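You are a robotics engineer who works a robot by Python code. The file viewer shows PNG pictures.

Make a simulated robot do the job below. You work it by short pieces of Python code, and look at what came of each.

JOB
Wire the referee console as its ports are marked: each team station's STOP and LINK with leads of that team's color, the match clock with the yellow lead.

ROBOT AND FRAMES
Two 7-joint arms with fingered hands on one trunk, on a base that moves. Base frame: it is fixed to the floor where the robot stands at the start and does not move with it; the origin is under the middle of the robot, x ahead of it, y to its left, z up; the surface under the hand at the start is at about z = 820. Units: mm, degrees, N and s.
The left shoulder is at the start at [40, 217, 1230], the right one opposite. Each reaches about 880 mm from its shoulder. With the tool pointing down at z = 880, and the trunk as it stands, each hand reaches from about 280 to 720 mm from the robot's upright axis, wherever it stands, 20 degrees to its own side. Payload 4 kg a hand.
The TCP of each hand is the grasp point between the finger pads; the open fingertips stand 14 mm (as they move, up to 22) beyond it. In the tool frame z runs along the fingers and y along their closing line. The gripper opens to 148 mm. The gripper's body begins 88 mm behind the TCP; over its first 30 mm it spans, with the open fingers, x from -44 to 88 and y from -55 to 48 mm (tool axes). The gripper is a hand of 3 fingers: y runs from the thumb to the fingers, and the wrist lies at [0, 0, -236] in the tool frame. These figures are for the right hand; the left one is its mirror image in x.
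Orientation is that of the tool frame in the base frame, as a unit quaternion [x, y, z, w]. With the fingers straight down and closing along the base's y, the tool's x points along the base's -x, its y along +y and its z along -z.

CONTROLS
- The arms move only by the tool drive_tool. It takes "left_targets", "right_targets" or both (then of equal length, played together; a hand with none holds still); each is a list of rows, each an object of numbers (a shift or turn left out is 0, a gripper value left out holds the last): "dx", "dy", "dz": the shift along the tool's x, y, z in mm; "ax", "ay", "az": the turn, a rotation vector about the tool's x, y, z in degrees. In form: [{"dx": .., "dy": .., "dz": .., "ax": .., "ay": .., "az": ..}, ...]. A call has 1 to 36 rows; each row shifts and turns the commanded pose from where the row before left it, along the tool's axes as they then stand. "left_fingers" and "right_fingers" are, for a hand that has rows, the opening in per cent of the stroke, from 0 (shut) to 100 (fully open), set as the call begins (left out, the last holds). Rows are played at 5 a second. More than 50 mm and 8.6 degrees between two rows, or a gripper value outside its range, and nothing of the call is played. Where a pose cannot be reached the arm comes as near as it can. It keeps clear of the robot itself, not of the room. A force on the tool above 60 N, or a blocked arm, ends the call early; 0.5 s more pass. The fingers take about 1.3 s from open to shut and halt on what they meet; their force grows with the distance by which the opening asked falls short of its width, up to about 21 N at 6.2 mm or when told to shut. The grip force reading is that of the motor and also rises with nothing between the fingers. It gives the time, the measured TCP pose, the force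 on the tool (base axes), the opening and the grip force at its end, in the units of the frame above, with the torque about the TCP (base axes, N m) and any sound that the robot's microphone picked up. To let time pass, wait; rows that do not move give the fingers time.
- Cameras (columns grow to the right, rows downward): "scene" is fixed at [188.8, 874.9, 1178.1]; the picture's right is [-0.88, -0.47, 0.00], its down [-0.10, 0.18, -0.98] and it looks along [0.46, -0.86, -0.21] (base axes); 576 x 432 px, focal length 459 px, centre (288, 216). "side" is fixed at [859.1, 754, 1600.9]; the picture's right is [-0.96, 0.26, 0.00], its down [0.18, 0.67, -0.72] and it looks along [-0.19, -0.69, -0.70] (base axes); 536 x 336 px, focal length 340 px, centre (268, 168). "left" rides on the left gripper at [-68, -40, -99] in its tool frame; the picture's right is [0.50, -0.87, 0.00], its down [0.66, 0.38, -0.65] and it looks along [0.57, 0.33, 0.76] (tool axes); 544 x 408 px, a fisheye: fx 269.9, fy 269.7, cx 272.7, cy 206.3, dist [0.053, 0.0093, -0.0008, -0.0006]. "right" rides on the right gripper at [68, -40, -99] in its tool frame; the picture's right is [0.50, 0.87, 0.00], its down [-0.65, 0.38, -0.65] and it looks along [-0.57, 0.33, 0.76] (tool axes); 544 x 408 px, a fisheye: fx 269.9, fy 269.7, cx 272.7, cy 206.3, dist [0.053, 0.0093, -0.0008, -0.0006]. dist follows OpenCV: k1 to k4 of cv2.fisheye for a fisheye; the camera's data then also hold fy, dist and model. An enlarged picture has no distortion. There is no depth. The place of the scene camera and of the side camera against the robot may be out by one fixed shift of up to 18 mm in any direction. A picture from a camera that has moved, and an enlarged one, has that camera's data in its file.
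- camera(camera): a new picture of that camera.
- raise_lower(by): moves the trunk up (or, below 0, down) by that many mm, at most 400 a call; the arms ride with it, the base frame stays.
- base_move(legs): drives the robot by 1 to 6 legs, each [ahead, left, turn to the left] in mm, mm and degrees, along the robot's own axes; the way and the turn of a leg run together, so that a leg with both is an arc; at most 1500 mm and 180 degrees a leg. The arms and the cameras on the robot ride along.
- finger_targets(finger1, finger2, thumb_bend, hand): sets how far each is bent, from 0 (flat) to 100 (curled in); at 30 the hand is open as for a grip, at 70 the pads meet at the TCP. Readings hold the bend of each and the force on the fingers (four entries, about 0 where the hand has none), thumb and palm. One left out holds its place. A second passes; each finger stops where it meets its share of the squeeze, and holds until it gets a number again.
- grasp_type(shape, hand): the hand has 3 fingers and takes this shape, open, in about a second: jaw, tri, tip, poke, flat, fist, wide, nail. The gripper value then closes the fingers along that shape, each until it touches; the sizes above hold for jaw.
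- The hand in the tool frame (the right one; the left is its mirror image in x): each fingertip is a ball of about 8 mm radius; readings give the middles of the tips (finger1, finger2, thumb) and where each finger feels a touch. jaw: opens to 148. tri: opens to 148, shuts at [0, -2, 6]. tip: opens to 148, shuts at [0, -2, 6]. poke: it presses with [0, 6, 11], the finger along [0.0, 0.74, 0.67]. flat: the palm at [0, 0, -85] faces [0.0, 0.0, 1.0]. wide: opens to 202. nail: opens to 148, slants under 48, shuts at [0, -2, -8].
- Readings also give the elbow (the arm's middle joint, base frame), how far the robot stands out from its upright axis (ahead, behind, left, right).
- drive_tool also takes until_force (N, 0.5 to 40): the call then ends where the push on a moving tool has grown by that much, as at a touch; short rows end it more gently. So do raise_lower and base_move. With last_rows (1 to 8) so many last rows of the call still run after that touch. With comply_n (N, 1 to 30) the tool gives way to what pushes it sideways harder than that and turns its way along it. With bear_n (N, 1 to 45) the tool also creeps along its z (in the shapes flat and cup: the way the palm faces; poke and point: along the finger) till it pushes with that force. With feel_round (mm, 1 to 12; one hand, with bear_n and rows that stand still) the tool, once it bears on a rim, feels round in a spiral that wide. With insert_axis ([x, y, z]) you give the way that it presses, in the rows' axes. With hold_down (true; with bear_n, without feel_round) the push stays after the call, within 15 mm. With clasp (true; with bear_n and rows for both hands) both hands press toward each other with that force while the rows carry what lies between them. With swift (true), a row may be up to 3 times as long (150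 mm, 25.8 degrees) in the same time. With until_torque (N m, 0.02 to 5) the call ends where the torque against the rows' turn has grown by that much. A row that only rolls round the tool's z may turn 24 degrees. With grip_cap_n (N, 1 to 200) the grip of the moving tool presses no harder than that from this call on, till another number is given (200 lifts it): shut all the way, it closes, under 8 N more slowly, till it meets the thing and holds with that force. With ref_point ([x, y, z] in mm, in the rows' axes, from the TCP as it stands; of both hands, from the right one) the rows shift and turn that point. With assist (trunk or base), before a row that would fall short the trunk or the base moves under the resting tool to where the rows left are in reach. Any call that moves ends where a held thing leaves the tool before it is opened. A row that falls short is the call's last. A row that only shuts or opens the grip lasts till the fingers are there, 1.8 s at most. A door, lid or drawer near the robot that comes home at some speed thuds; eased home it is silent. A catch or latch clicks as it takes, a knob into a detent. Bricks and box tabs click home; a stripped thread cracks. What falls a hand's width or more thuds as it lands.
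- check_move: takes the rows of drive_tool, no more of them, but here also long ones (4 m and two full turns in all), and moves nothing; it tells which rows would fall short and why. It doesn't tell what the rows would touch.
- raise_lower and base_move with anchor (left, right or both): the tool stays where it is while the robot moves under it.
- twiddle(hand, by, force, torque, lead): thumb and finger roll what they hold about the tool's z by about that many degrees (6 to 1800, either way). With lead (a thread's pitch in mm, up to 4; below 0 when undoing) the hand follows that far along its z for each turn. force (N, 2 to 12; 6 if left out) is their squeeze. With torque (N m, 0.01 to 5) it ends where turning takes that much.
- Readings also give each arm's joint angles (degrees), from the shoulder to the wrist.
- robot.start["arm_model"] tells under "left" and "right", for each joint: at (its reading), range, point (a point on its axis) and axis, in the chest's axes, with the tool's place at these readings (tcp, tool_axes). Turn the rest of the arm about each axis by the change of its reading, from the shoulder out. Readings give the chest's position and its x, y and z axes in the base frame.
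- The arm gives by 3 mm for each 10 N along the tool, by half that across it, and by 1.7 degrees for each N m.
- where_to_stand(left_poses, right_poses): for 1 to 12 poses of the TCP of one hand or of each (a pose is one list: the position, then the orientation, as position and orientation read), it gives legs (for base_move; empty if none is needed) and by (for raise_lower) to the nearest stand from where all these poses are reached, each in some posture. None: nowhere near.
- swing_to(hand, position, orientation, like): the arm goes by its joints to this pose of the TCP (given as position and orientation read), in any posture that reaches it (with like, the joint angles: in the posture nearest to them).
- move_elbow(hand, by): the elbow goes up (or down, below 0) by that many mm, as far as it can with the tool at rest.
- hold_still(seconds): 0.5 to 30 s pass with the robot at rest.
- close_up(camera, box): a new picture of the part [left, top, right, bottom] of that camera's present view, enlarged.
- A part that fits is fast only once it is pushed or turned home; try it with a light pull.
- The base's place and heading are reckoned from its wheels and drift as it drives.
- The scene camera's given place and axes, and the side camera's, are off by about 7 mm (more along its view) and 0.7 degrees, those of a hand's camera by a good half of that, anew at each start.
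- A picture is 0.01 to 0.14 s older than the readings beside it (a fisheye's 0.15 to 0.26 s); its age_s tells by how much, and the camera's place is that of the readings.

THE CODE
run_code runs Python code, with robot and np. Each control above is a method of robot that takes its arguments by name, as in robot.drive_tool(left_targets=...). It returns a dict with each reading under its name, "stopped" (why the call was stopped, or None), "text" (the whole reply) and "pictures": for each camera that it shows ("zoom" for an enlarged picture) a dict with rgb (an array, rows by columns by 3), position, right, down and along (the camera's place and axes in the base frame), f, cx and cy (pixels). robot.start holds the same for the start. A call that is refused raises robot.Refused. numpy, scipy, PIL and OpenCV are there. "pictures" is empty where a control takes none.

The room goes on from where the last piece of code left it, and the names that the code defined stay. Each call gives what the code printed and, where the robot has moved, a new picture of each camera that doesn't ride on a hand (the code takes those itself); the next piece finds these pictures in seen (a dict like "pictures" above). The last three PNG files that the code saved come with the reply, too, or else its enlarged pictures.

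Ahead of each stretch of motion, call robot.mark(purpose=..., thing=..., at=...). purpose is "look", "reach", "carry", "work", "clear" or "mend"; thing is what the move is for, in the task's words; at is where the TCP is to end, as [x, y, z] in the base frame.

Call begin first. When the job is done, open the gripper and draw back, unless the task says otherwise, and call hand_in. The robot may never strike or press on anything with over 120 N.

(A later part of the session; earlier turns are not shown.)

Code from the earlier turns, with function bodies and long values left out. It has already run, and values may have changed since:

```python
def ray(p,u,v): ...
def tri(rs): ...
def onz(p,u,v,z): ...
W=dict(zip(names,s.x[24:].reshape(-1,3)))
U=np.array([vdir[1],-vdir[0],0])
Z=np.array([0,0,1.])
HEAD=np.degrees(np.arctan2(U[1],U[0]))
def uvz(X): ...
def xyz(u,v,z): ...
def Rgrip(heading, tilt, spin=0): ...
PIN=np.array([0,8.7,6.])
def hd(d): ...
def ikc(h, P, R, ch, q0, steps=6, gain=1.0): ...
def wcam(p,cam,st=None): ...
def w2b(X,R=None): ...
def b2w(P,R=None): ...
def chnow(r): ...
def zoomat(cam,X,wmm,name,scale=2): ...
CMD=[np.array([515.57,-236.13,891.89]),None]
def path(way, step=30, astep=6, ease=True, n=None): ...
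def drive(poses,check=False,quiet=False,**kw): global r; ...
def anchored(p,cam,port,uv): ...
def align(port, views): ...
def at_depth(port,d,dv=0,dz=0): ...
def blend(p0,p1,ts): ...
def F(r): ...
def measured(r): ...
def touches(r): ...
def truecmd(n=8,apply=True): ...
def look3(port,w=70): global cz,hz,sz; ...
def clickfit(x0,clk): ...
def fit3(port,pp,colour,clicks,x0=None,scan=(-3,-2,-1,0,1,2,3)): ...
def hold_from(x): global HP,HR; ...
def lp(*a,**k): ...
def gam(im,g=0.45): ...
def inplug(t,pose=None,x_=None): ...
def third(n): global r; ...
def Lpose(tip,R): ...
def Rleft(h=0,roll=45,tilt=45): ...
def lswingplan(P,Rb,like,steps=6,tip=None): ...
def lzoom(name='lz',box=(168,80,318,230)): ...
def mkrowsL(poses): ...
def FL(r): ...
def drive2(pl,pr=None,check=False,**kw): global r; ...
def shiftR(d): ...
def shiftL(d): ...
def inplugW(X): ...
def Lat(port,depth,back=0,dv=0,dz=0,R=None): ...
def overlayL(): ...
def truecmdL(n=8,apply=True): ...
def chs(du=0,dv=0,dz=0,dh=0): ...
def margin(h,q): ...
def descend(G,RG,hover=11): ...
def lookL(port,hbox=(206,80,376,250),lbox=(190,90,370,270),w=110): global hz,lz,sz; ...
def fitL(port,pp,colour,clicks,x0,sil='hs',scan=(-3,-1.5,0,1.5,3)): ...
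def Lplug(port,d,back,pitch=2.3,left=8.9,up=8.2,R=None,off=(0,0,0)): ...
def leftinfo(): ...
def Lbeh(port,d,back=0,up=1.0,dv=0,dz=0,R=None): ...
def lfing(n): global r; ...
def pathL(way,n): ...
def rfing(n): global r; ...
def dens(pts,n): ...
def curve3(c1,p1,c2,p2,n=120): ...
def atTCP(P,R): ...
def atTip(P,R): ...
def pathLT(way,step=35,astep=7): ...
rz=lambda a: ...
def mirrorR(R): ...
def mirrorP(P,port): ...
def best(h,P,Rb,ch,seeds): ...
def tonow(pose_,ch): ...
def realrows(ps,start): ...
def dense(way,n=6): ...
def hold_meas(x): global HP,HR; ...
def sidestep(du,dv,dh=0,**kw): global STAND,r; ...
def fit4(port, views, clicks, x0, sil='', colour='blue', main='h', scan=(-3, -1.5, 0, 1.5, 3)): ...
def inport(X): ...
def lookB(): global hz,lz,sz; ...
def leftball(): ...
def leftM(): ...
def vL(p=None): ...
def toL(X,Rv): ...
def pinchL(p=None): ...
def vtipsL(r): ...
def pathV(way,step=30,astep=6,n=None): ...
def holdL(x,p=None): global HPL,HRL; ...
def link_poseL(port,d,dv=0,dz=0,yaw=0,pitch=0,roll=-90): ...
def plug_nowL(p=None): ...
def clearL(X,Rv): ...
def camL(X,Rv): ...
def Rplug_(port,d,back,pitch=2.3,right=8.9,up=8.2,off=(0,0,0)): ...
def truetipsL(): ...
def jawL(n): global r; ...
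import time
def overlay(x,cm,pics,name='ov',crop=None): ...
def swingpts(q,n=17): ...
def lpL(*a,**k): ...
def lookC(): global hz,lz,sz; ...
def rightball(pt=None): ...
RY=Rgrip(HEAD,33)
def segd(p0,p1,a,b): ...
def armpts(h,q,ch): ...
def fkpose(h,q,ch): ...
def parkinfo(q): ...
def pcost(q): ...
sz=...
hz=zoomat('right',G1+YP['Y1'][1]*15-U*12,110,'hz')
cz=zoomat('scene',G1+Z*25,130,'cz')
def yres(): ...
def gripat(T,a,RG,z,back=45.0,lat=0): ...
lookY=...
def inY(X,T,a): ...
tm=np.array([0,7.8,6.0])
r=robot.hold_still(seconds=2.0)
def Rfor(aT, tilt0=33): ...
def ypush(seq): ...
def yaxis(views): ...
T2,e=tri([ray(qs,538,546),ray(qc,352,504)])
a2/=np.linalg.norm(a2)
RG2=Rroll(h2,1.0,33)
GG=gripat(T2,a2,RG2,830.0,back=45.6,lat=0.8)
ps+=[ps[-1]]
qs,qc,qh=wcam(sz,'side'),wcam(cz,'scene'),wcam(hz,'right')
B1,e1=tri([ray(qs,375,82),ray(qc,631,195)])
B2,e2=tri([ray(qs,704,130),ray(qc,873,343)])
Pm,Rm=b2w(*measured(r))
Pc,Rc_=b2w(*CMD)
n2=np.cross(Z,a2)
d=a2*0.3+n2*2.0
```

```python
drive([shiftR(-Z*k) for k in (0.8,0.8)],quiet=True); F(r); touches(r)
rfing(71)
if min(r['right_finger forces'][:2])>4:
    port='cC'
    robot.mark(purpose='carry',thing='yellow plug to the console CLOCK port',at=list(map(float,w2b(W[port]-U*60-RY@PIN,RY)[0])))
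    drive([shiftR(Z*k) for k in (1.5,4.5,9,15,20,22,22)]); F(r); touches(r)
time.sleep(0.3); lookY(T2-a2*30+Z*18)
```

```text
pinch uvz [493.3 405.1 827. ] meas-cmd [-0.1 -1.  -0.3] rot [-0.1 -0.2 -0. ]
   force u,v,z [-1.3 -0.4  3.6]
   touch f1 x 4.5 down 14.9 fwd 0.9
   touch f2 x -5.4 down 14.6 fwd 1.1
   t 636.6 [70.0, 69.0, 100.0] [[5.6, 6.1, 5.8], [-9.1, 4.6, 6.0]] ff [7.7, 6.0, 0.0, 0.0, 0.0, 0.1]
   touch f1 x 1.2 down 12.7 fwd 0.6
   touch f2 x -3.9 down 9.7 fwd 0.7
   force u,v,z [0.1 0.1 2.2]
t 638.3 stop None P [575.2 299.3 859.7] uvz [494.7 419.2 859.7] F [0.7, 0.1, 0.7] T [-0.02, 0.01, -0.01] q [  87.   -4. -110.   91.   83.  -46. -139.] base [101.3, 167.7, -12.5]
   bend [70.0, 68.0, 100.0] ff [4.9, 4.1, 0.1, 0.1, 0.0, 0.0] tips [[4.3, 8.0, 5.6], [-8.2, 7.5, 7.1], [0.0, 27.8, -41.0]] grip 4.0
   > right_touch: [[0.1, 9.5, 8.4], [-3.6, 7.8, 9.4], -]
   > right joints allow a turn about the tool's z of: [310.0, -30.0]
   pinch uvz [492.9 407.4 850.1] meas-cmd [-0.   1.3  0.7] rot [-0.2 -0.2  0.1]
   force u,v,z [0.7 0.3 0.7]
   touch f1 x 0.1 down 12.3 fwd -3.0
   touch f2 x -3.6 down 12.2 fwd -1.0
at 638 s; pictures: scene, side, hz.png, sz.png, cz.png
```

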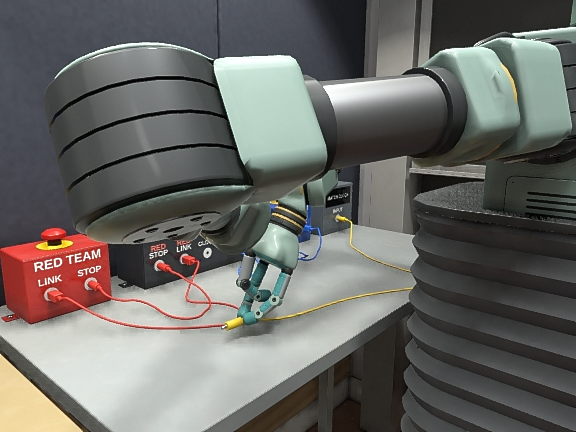

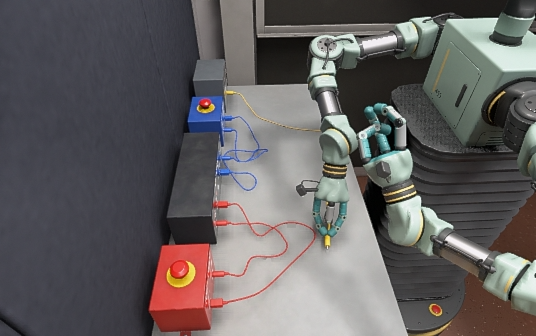

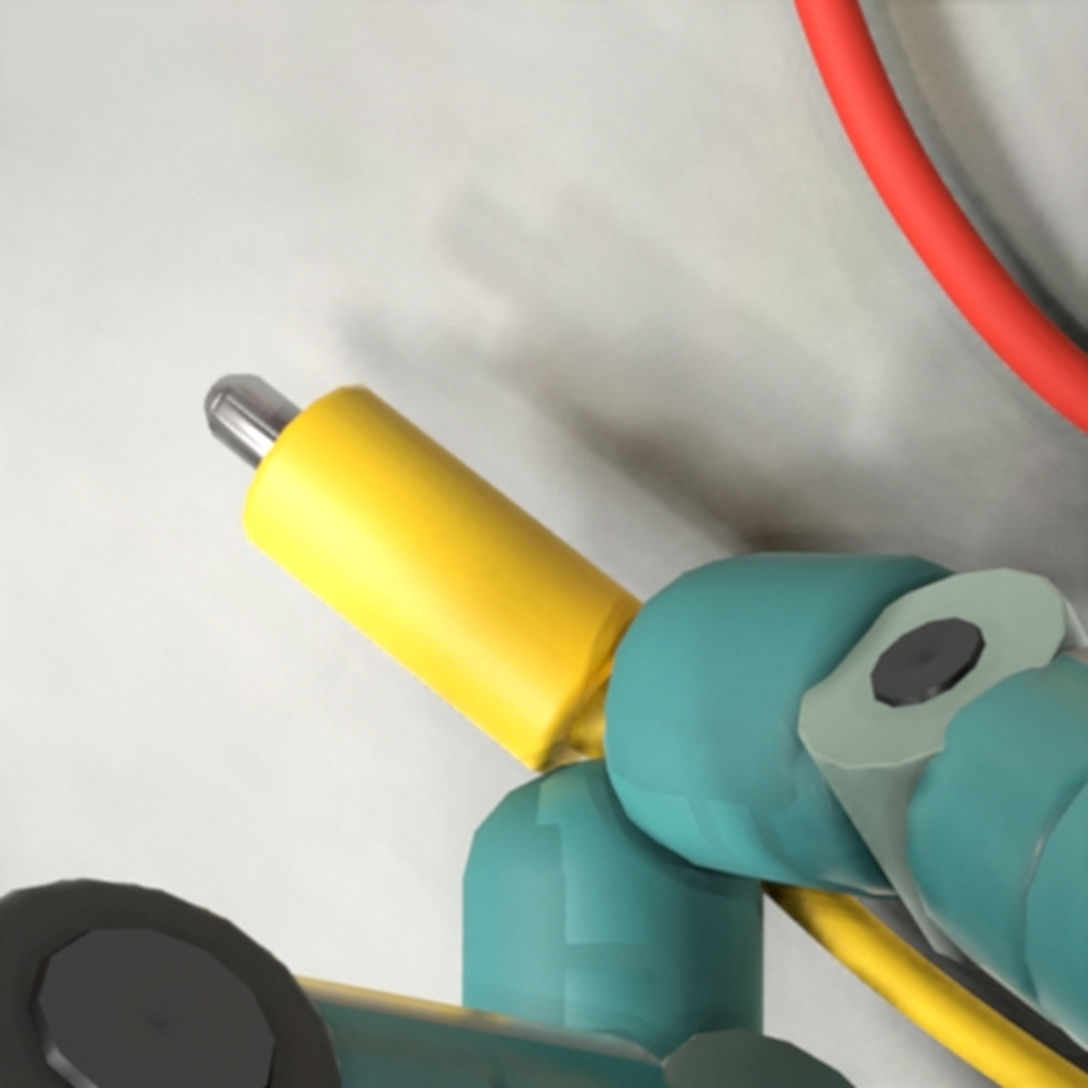

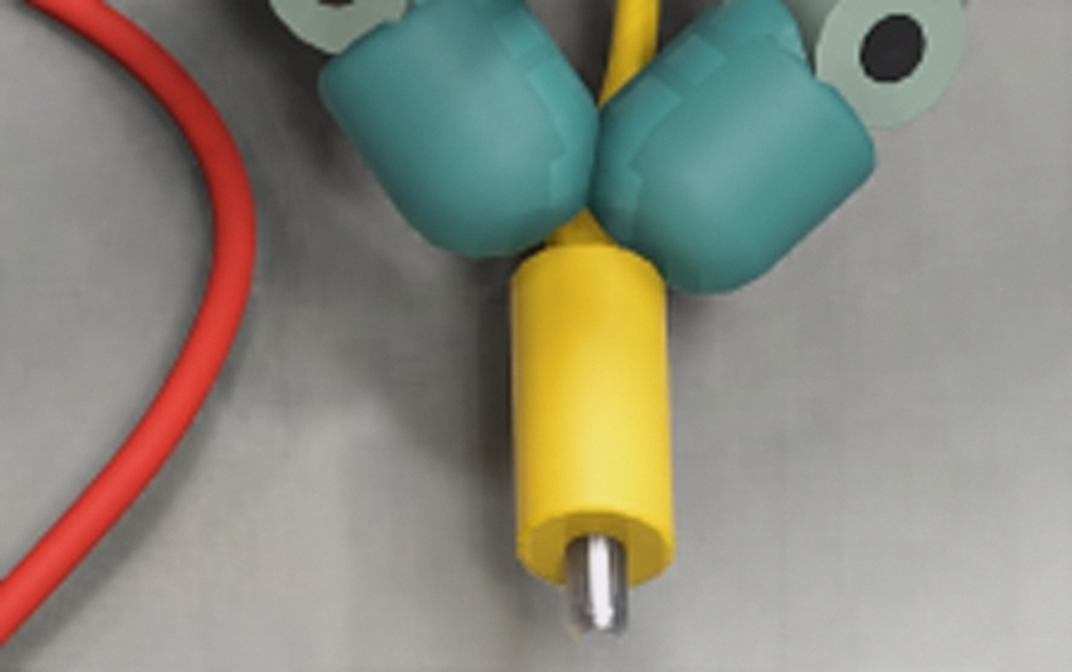

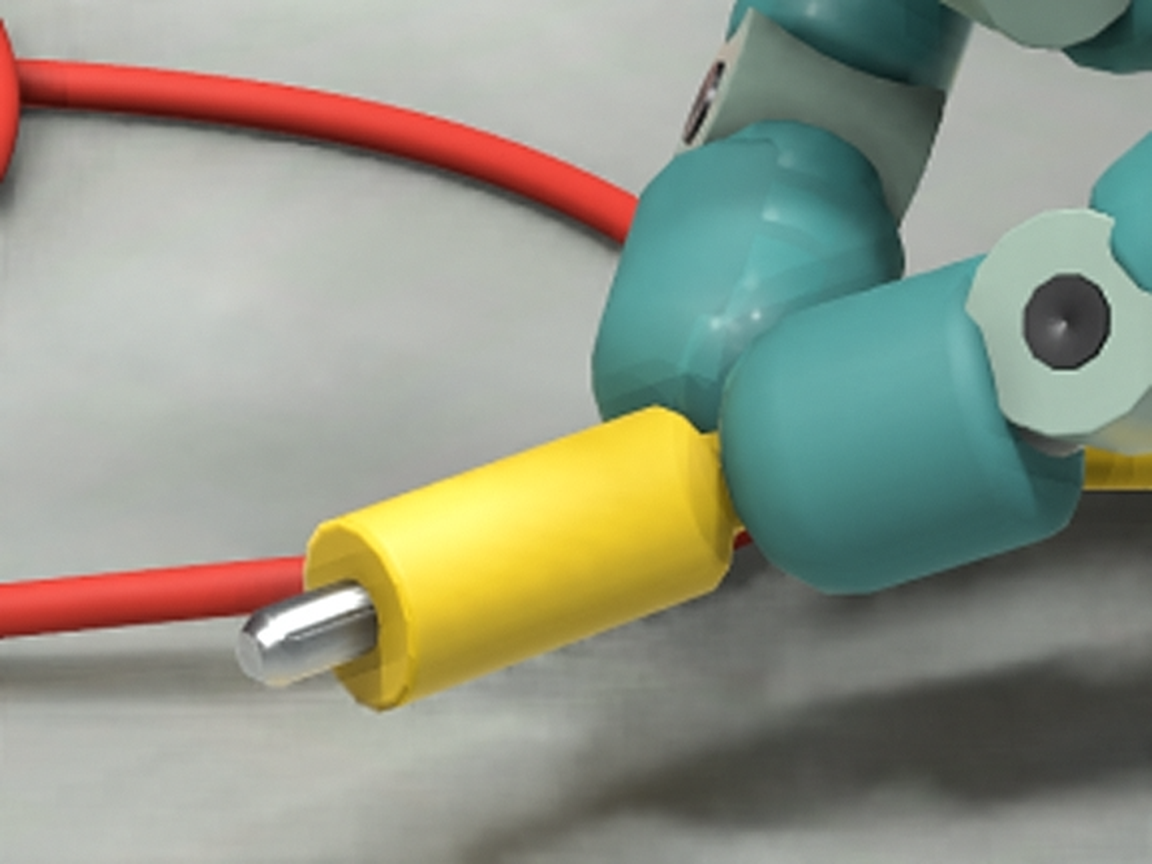

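```python
qs,qc,qh=wcam(sz,'side'),wcam(cz,'scene'),wcam(hz,'right')
Tt,e=tri([ray(qs,598,629),ray(qc,251,660),ray(qh,215,389)])
N=[]
for q_,p1,p2 in ((qs,(596,548),(588,280)),(qc,(358,617),(690,490)),(qh,(303,456),(590,685))):
    n_=np.cross(ray(q_,*p1)[1],ray(q_,*p2)[1]); N.append(n_/np.linalg.norm(n_))
a_=np.linalg.svd(np.array(N))[2][-1]; a_*=np.sign(a_@a2)
Pm,Rm=b2w(*measured(r)); print('tip',uvz(Tt),np.round(e,1),'in tool',(Rm.T@(Tt-Pm)).round(1),'head',hd(a_)-HEAD,'pitch',np.degrees(np.arcsin(a_[2])),np.degrees(np.array(N)@a_),'relief end',(Rm.T@(Tt-a_*46.5-Pm)).round(1))
TT=Rm.T@(Tt-Pm); aT=Rm.T@a_; RA=Rfor(aT); truecmd()
Pf,Rf=b2w(*at_depth(port,-13,0,2)); Xf=Pf+Rf@PIN; print(uvz(Xf))
wayY=[(xyz(520,385,872),Rgrip(HEAD+62,33.5)),(xyz(600,300,885),Rgrip(HEAD+24,34)),(xyz(675,253,878),Rf),(Xf,Rf)]
ps=path(wayY,step=22,astep=6); ps+=[ps[-1]]; print(len(ps))
ch=chnow(r); q=np.array(r['right_joint angles']); A=armpts('left',np.array(r['left_joint angles']),ch)
for i,p_ in enumerate(ps):
    q,e,el=ikc('right',*p_,ch,q,2); B=armpts('right',q,ch)
    if i%3==0 or i==len(ps)-1: print(uvz(b2w(p_[0])).round(),q.round().astype(int),round(e,1),uvz(B[1]).round(),round(min(segd(A[j],A[j+1],B[k],B[k+1]) for j in (1,2) for k in (1,2))))
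drive(ps,check=True)
```

```text
tip [499.1 454.6 844.2] [0.4 0.9 0.9] in tool [ -4.3 -27.9  36.8] head 82.09409540067824 pitch -2.1173536073030683 [ 0.2 -0.1 -0.2] relief end [-0.4 10.  10.1]
hand heading, tilt [-4.8 35.1]
   true cmd - CMD [-0.1  0.   0.1] sd 0.28
[725.  247.1 870.9]
21
[499. 407. 864.] [  86   -3 -108   91   82  -49 -136] 0.2 [ 466.   16. 1147.] 168
[521. 390. 881.] [  83    0 -101   95   76  -63 -119] 0.2 [ 466.   -0. 1130.] 159
[552. 356. 890.] [  78    2  -94   97   73  -78 -102] 0.2 [ 463.  -18. 1107.] 162
[591. 313. 895.] [ 74   4 -87  97  72 -93 -87] 0.3 [ 457.  -30. 1082.] 170
[634. 277. 893.] [  74    4  -86   91   72 -101  -73] 0.3 [ 457.  -25. 1082.] 178
[677. 253. 888.] [  74    0  -85   79   72 -105  -64] 0.0 [ 457.   -3. 1085.] 192
[718. 247. 882.] [ 74  -2 -83  67  68 -97 -74] 0.0 [ 455.   10. 1083.] 222
[729. 247. 881.] [ 74  -3 -83  64  67 -94 -77] 0.0 [ 455.   16. 1085.] 230
check: every row is in reach
right fingertips at the last pose, as now bent (base frame): [[763.0, 81.0, 872.0], [768.0, 94.0, 872.0], [723.0, 99.0, 899.0]]
at 638 s; pictures: scene, side
```

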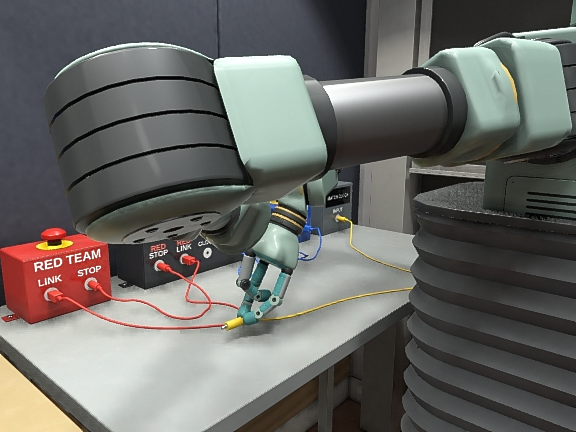

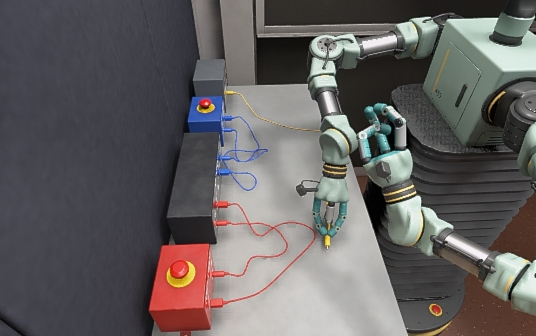

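```python
drive(ps); F(r); touches(r); time.sleep(0.3); look3(port,70)
```

```text
t 642.7 stop None P [766.9  85.7 882.2] uvz [728.9 253.4 882.2] F [-0.1, 0.5, -0.5] T [0.0, 0.02, 0.0] q [  89.   -5. -112.   65.   82.  -76.  -70.] base [101.3, 167.7, -12.5]
   bend [70.0, 68.0, 100.0] ff [4.7, 4.4, 0.1, 0.0, 0.0, 0.0] tips [[4.3, 8.0, 5.6], [-8.7, 8.4, 5.8], [0.0, 27.8, -41.0]] grip 5.0
   > right_touch: [[0.0, 9.3, 9.1], [-4.8, 9.1, 10.3], -]
   > right joints allow a turn about the tool's z of: [250.0, -100.0]
   pinch uvz [724.3 247.6 871.3] meas-cmd [-0.7  0.6  0.4] rot [-0.1 -0.1  0. ]
   force u,v,z [-0.2  0.5 -0.5]
   touch f1 x 0.0 down 12.8 fwd -2.4
   touch f2 x -4.8 down 13.7 fwd -1.5
at 643 s; pictures: scene, side, hz.png, sz.png, cz.png
```

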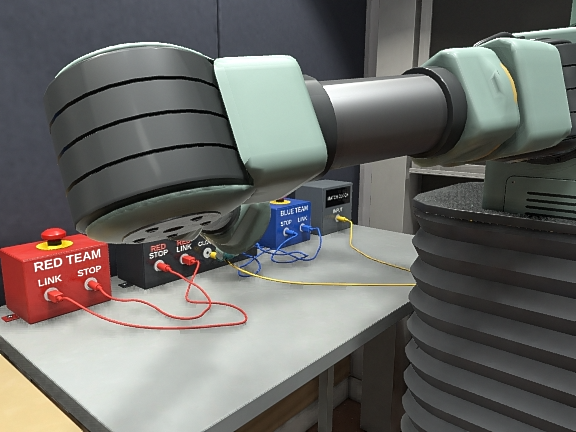

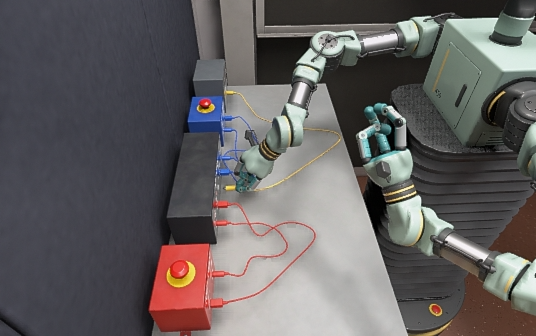

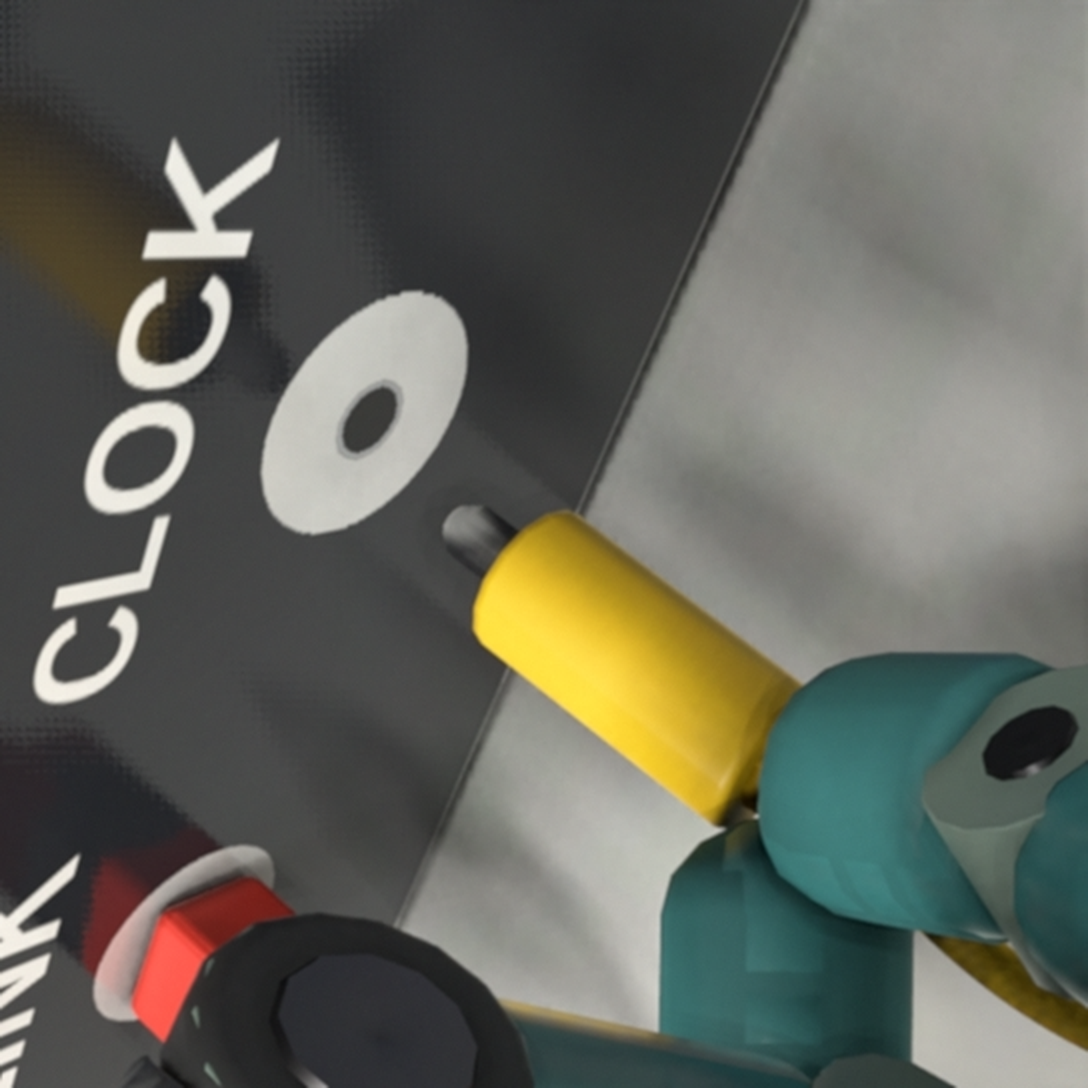

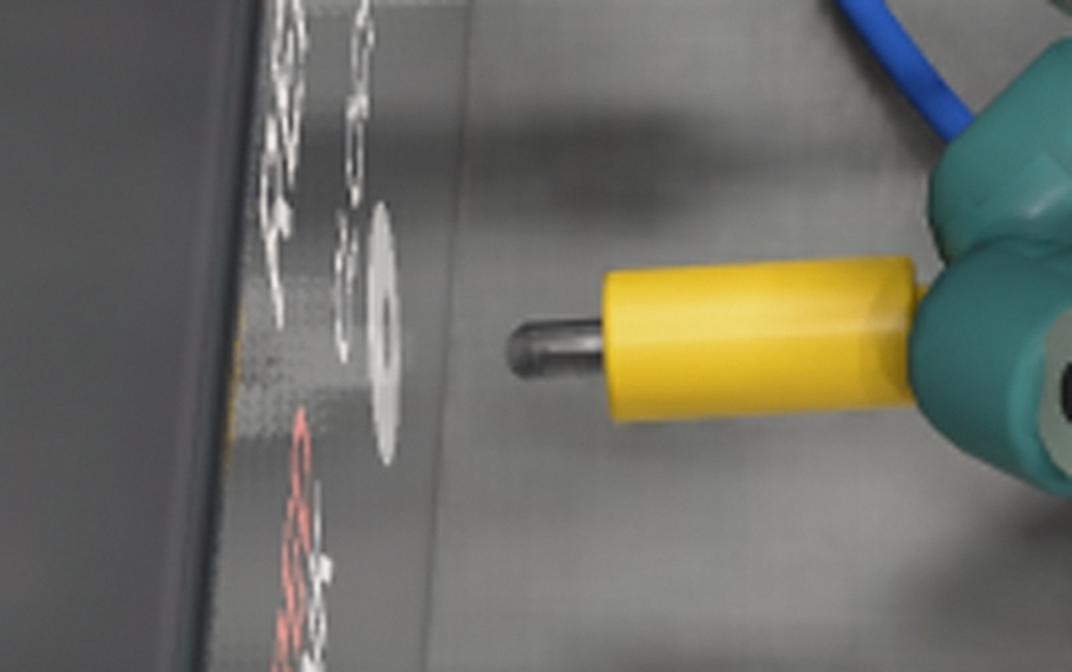

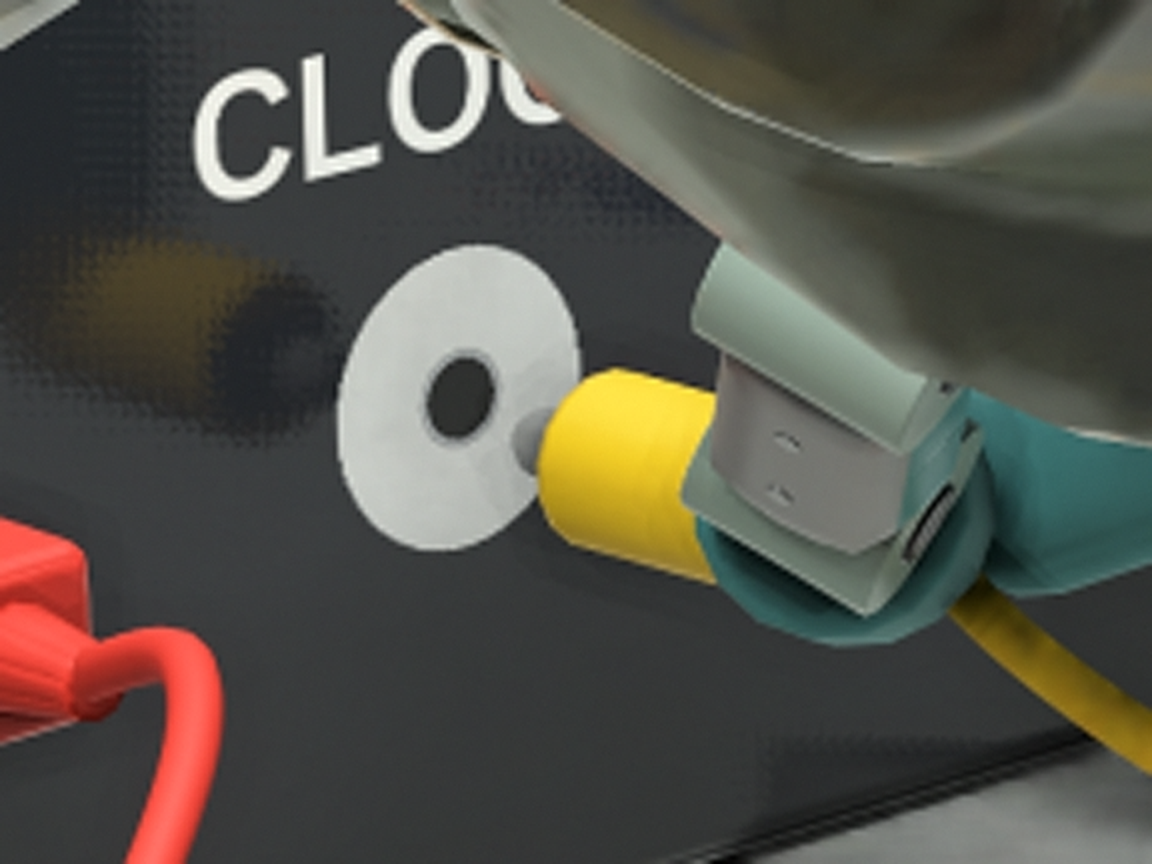

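```python
truecmd()
T,a=align(port,[(hz,'right',(370,420),(452,519),(757,753)),(sz,'side',(384,333),(507,351),(914,331)),(cz,'scene',(461,397),(529,438),(715,489))])
T_,a__=align(port,[(hz,'right',(370,420),(452,519),(757,753)),(sz,'side',(384,333),(507,351),(914,331))])
Pc,Rc_=b2w(*CMD); print(uvz(measured(r)[0]-CMD[0])); RA=Rfor(Rc_.T@a,35)
```

```text
true cmd - CMD [ 0.2 -0.   0.4] sd 0.29
   right port residual [ 2.4 -0.8  1.3]
   side port residual [ 0.1  0.6 -0.5]
   scene port residual [ 0.1  0.1 -0. ]
tip-port [-11.3   2.7  -0.3] miss [0.1 0.1 0.1] yaw 1.4 pitch 0.0 plane miss [-0.1  0.3 -0.3] | tool x -7.1 down 16.8 fwd 45.2
   right port residual [ 2.4 -0.8  1.3]
   side port residual [ 0.1  0.6 -0.5]
tip-port [-11.3   2.7  -0.1] miss [0. 0.] yaw 1.3 pitch 0.5 plane miss [-0. -0.] | tool x -7.1 down 16.7 fwd 45.1
[-1.1  0.5  0. ]
hand heading, tilt [-6.2 35.1]
at 643 s; pictures: scene, side
```

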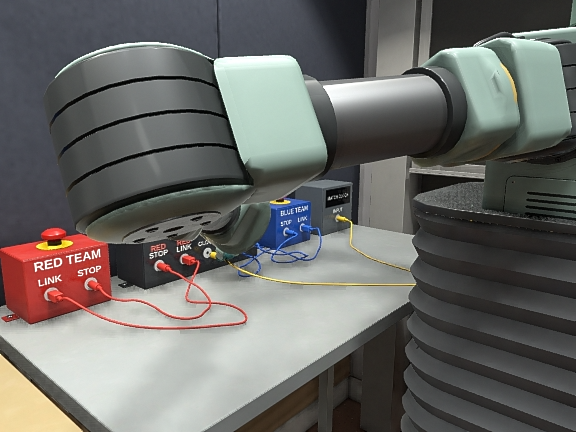

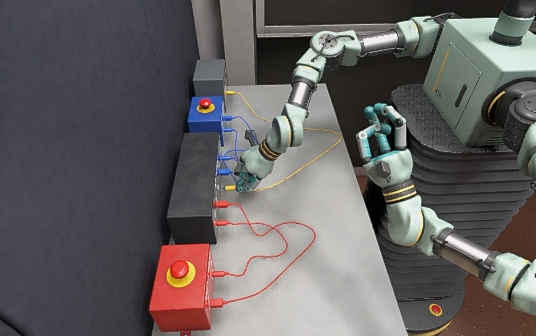

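```python
TT=Rc_.T@(T-Pc); RA=Rgrip(HEAD-5.8,35.1)
robot.mark(purpose='work',thing='yellow plug into the console CLOCK port',at=list(map(float,at_depth(port,9)[0])))
drive(blend(CMD,at_depth(port,-6,0.2,0.3),[.3,.7,1])+[at_depth(port,d_,0,0.3) for d_ in (-4,-2.8,-2.5,-2.5)]); F(r); touches(r); time.sleep(0.3); look3(port,60)
```

```text
t 644.4 stop None P [776.1  81.1 881.3] uvz [738.9 250.9 881.3] F [-0.7, 0.4, 0.0] T [0.03, -0.02, -0.04] q [  89.   -6. -111.   62.   83.  -75.  -72.] base [101.3, 167.7, -12.5]
   bend [70.0, 68.0, 100.0] ff [8.5, 7.3, 0.0, 0.0, 0.0, 0.0] tips [[4.4, 8.1, 6.7], [-8.3, 8.4, 5.5], [0.0, 27.8, -41.0]] grip 7.9
   > right_touch: [[-0.5, 11.5, 12.6], [-3.9, 10.4, 13.2], -]
   > right joints allow a turn about the tool's z of: [250.0, -100.0]
   pinch uvz [734.7 245.1 871.9] meas-cmd [ 0.6 -0.3  0.1] rot [-0.1 -0.   0.1]
   force u,v,z [-0.8  0.2  0. ]
   touch f1 x -0.5 down 16.9 fwd -2.2
   touch f2 x -3.9 down 16.8 fwd -0.9
at 644 s; pictures: scene, side, hz.png, sz.png, cz.png
```

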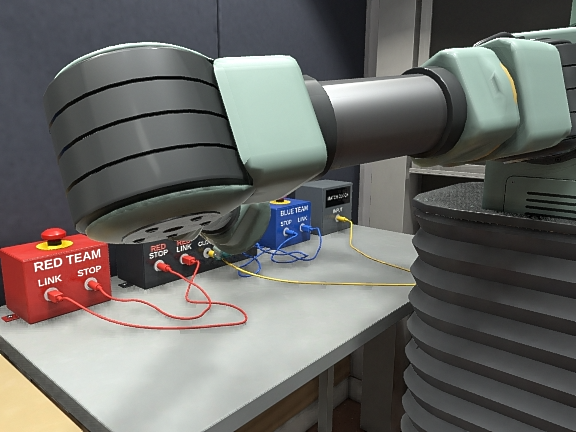

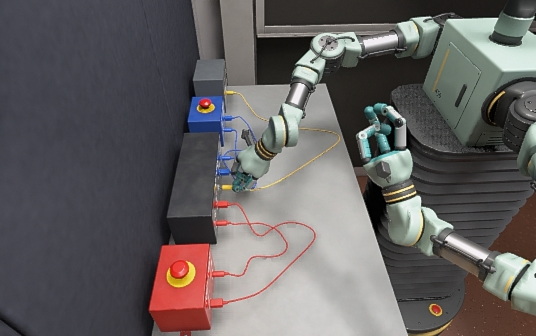

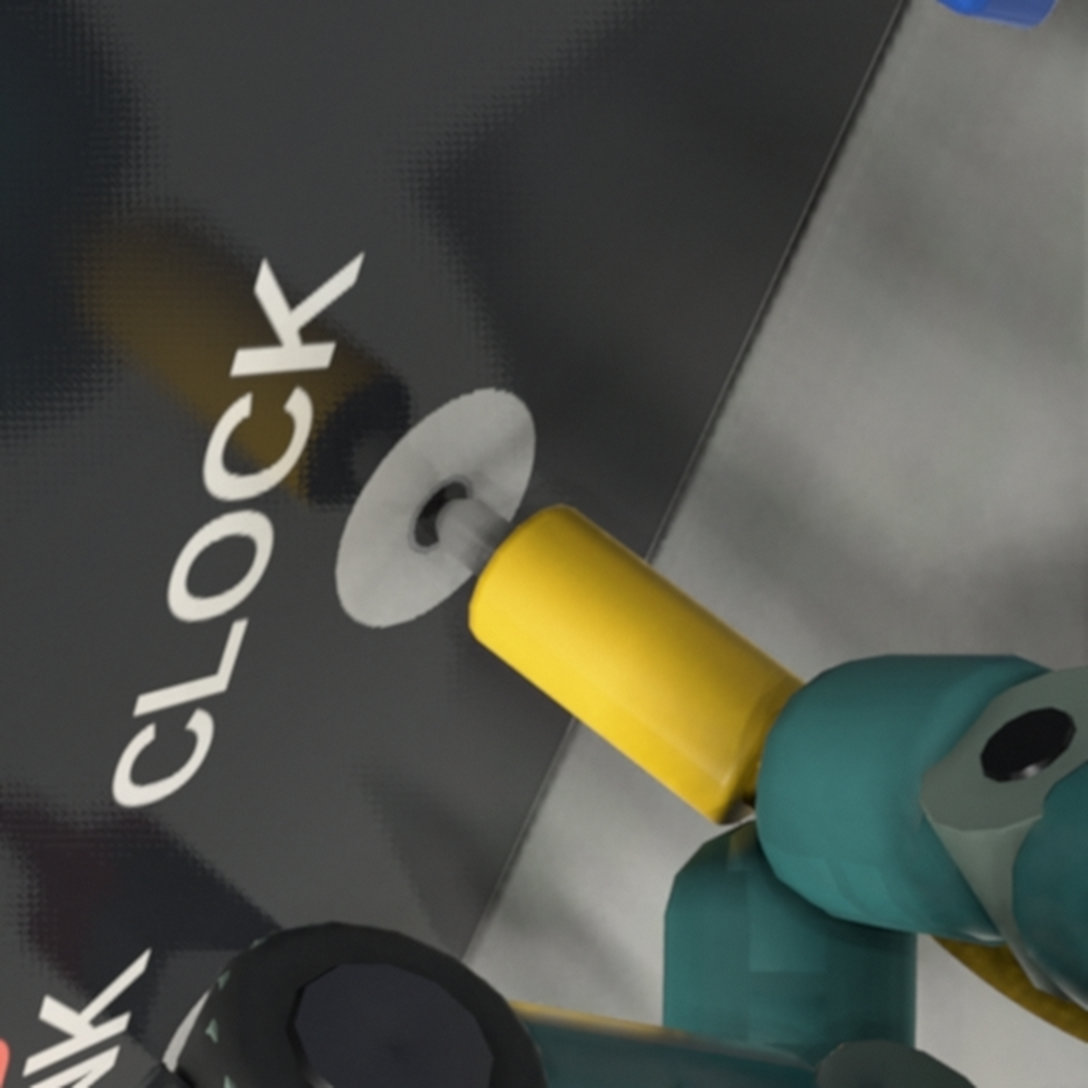

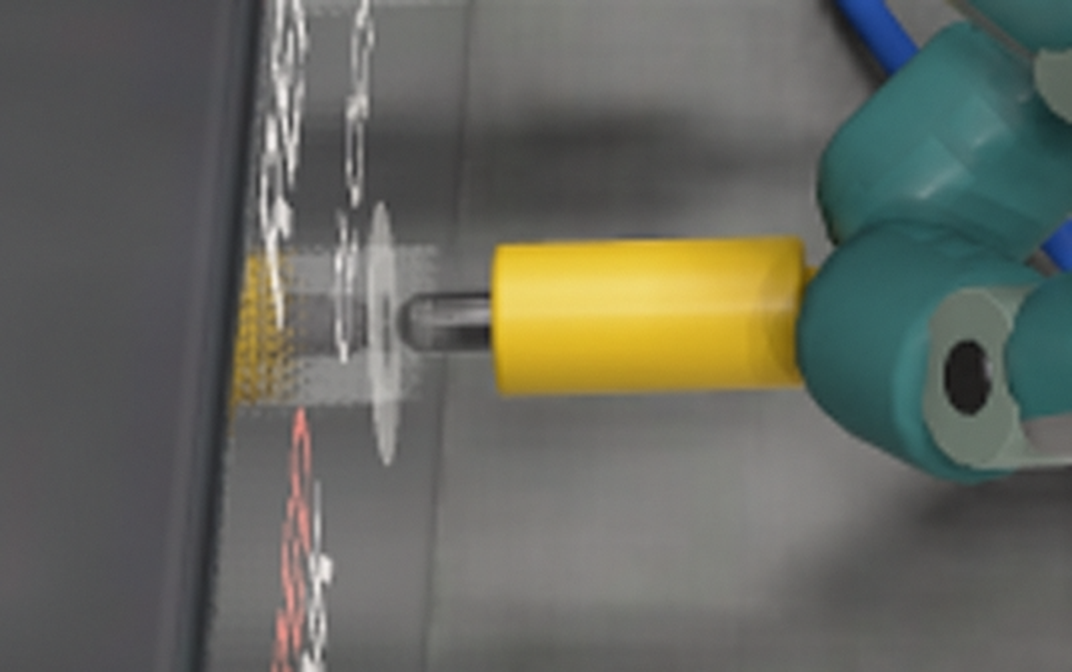

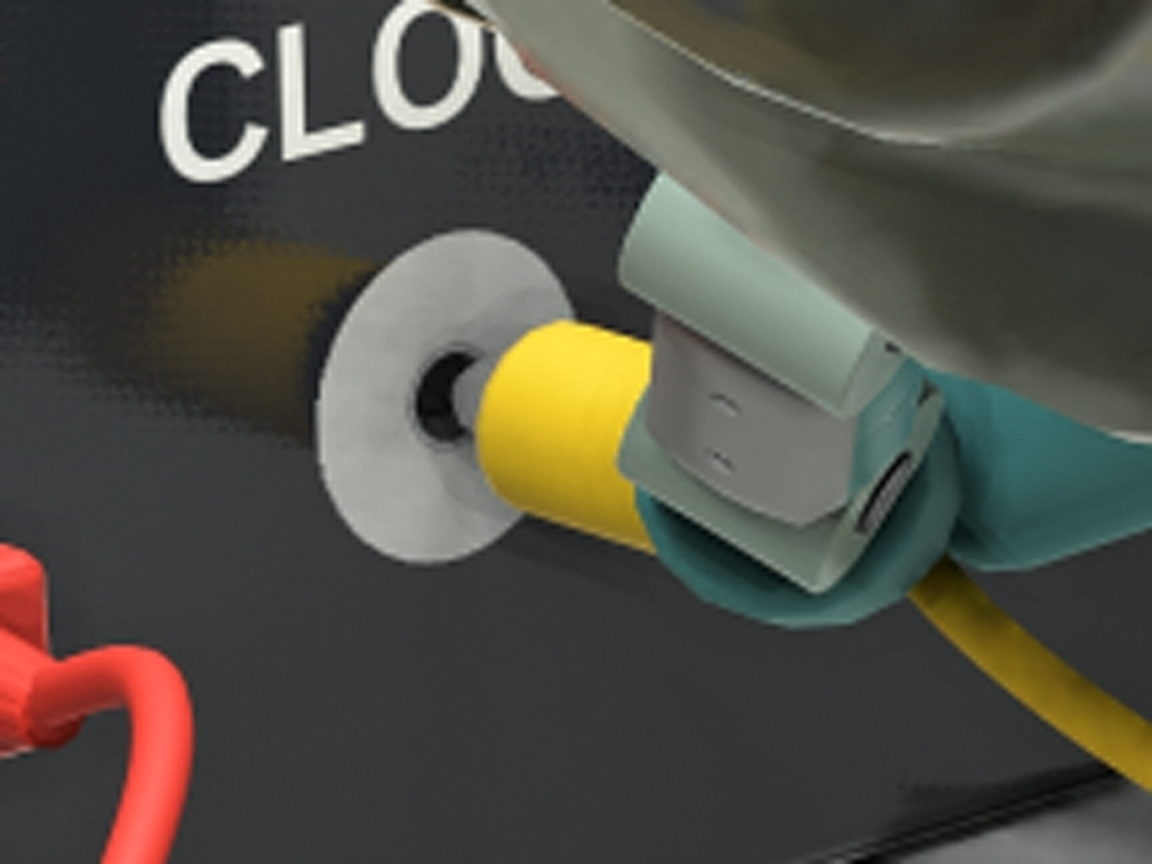

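```python
truecmd()
T,a=align(port,[(hz,'right',(442,515),(446,512),(760,753)),(sz,'side',(384,333),(397,324),(803,311)),(cz,'scene',(447,396),(472,398),(652,447))])
Pc,Rc_=b2w(*CMD); TT=Rc_.T@(T-Pc); RA=Rc_.copy(); e_=uvz(T-W[port])
if np.abs(e_[1:]).max()<1.8:
    ps=[at_depth(port,*s) for s in ((e_[0]+0.2,e_[1]*0.3,e_[2]*0.3),(e_[0]+0.7,0,0),(0.3,0,0),(1.4,0,0),(2.5,0,0.1),(3.5,0,0.3),(4.2,0,0.5),(4.2,0,0.5))]
    drive(ps,until_force=3.0); F(r); touches(r); time.sleep(0.3); look3(port,60)
```

```text
true cmd - CMD [-0.1  0.  -0.1] sd 0.24
   right port residual [ 1.5 -0.6  0.6]
   side port residual [ 0.1  0.6 -0.5]
   scene port residual [-0.1 -0.1 -0. ]
tip-port [-1.  -1.   0.2] miss [0.6 0.1 0.5] yaw 0.2 pitch -0.2 plane miss [-0.3  0.6 -0.6] | tool x -6.3 down 16.9 fwd 46.9
t 646.5 stop stopped in row 8 (right hand): the force on the tool changed by as much as was asked; the commanded pose now lies on the row's line, as far along as the tool got P [780.6  80.9 880.5] uvz [743.3 251.7 880.5] F [0.3, 0.8, 1.1] T [0.0, -0.01, -0.01] q [  88.   -6. -111.   60.   83.  -75.  -73.] base [101.4, 167.7, -12.5]
   bend [71.0, 72.0, 100.0] ff [0.0, 0.0, 0.0, 0.1, 0.1, 0.1] tips [[8.0, 1.7, 5.0], [-5.1, -1.4, 4.3], [0.8, 27.9, -41.7]] grip 0.0
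   > right joints allow a turn about the tool's z of: [250.0, -90.0]
   > stopped in row 8 (right hand): the force on the tool changed by as much as was asked; the commanded pose now lies on the row's line, as far along as the tool got
   pinch uvz [737.9 246.2 870.8] meas-cmd [-1.3  0.2 -1.4] rot [-0.2 -0.1  0.2]
   force u,v,z [0.1 0.8 1.1]
at 647 s; pictures: scene, side, hz.png, sz.png, cz.png
```

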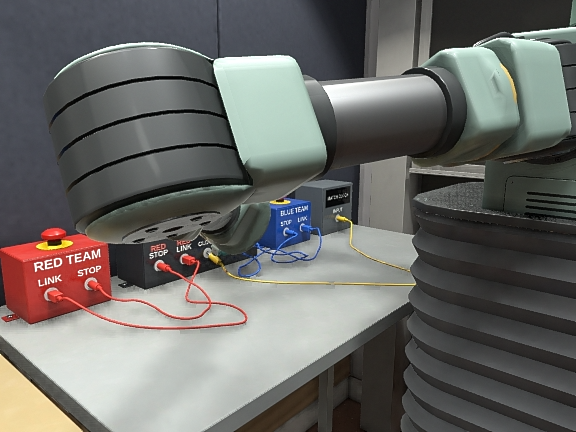

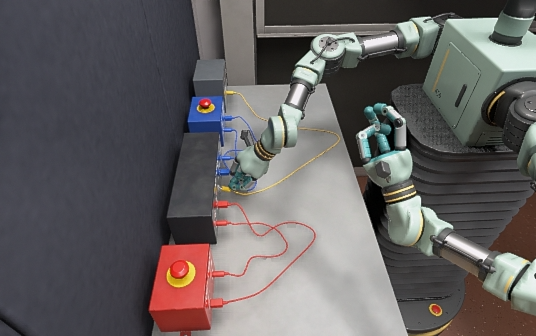

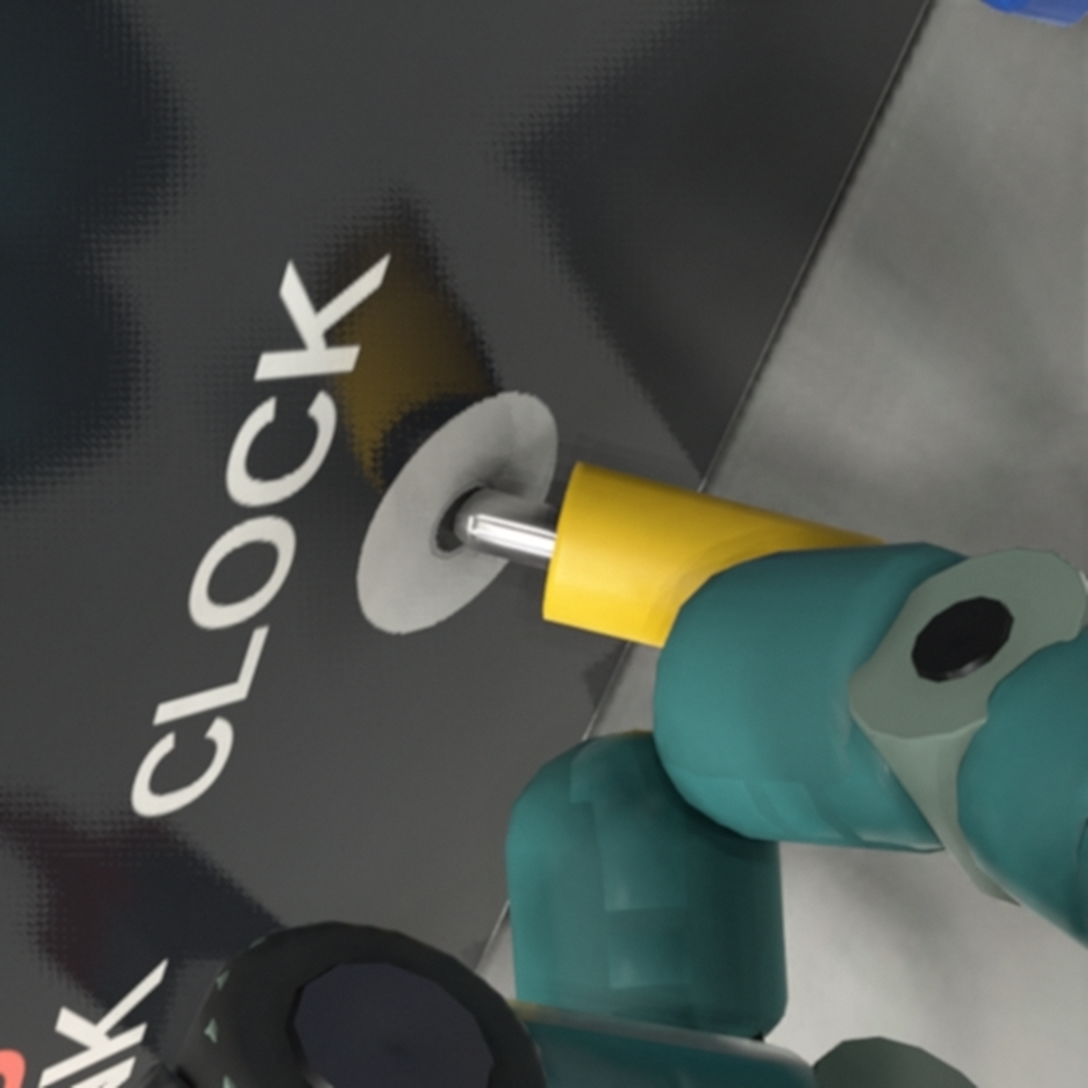

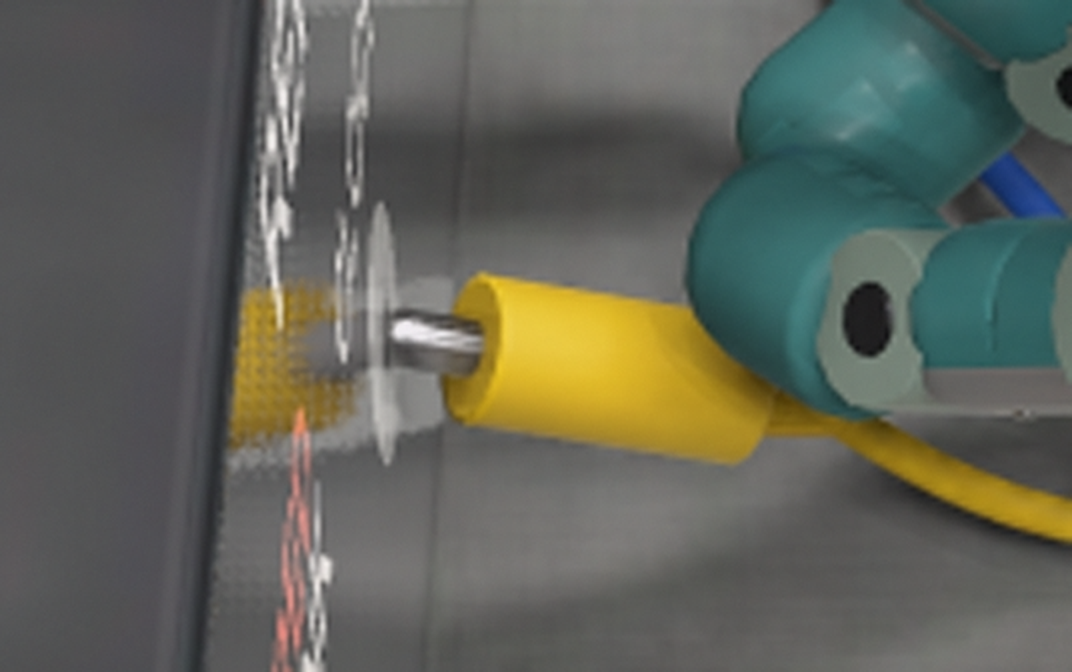

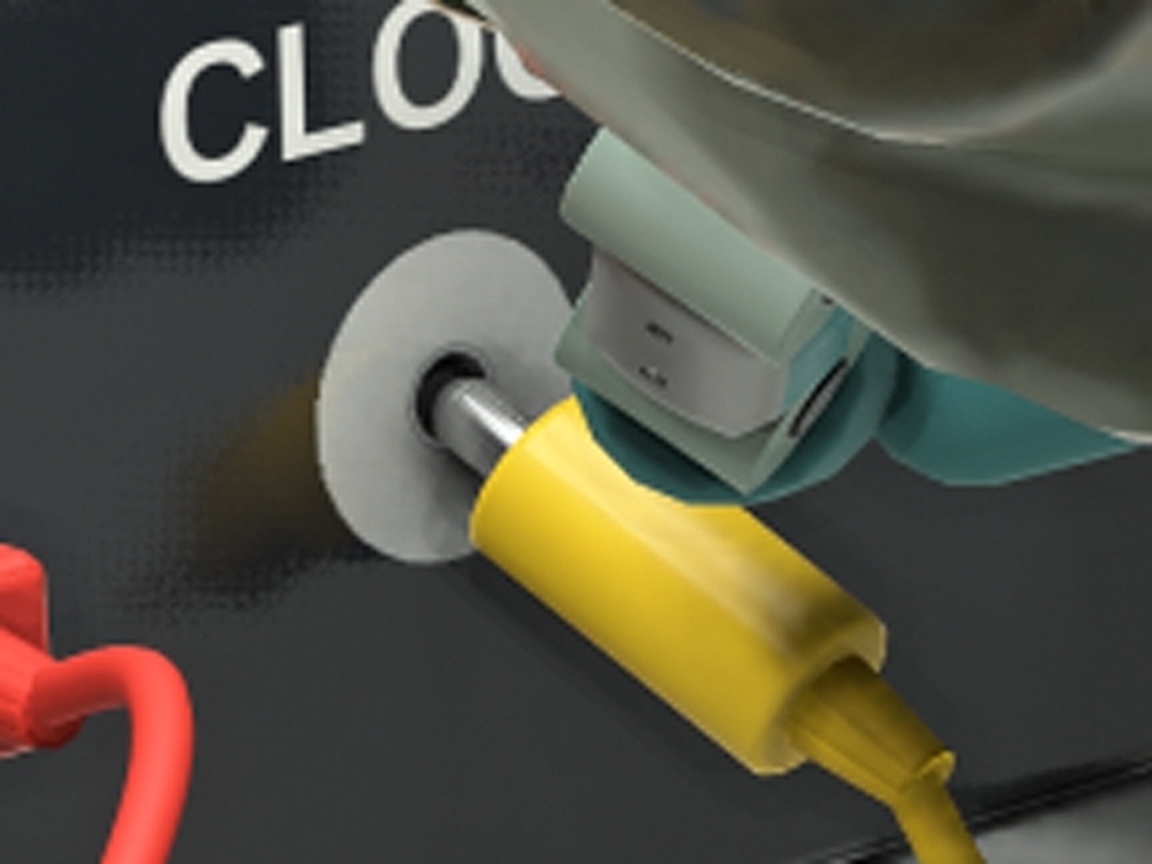

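```python
truecmd()
qh,qs,qc=anchored(hz,'right',port,(463,518)),anchored(sz,'side',port,(384,333)),anchored(cz,'scene',port,(447,396))
Ff,e=tri([ray(qs,473,350),ray(qc,522,470),ray(qh,562,540)]); print('front face',uvz(Ff-W[port]),np.round(e,1))
Fr,e=tri([ray(qs,745,396),ray(qc,828,700)]); print('rear face',uvz(Fr-W[port]),np.round(e,1))
Re,e=tri([ray(qs,838,418),ray(qc,923,785)]); print('relief end',uvz(Re-W[port]),np.round(e,1))
N=[]
for q_,p1,p2 in ((qs,(473,350),(745,396)),(qc,(522,468),(826,697)),(qh,(562,540),(700,570))):
    n_=np.cross(ray(q_,*p1)[1],ray(q_,*p2)[1]); N.append(n_/np.linalg.norm(n_))
aY=np.linalg.svd(np.array(N))[2][-1]; aY*=np.sign(aY@U); print('yaw',hd(aY)-HEAD,'pitch',np.degrees(np.arcsin(aY[2])),np.degrees(np.array(N)@aY),'lengths',np.linalg.norm(Ff-Fr),np.linalg.norm(Re-Fr))
s1=zoomat('side',W[port]-U*70,200,'s1'); c1=zoomat('scene',W[port]-U*50-Z*20,130,'c1')
```

```text
true cmd - CMD [-0.9  0.3  1. ] sd 0.23
   right port residual [ 1.5 -0.2  0.8]
   side port residual [ 0.1  0.6 -0.5]
   scene port residual [-0.1 -0.1 -0. ]
front face [-7.2 -1.5 -4.5] [0.4 0.6 0.3]
rear face [-31.3  -7.5 -18. ] [0.4 0.4]
relief end [-39.6  -8.9 -22.9] [0.5 0.5]
yaw 14.980565416182179 pitch 29.066887205509605 [ 1.4 -1.3 -0.2] lengths 28.353742254106805 9.700246326304233
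at 647 s; pictures: scene, side, s1.png, c1.png
```

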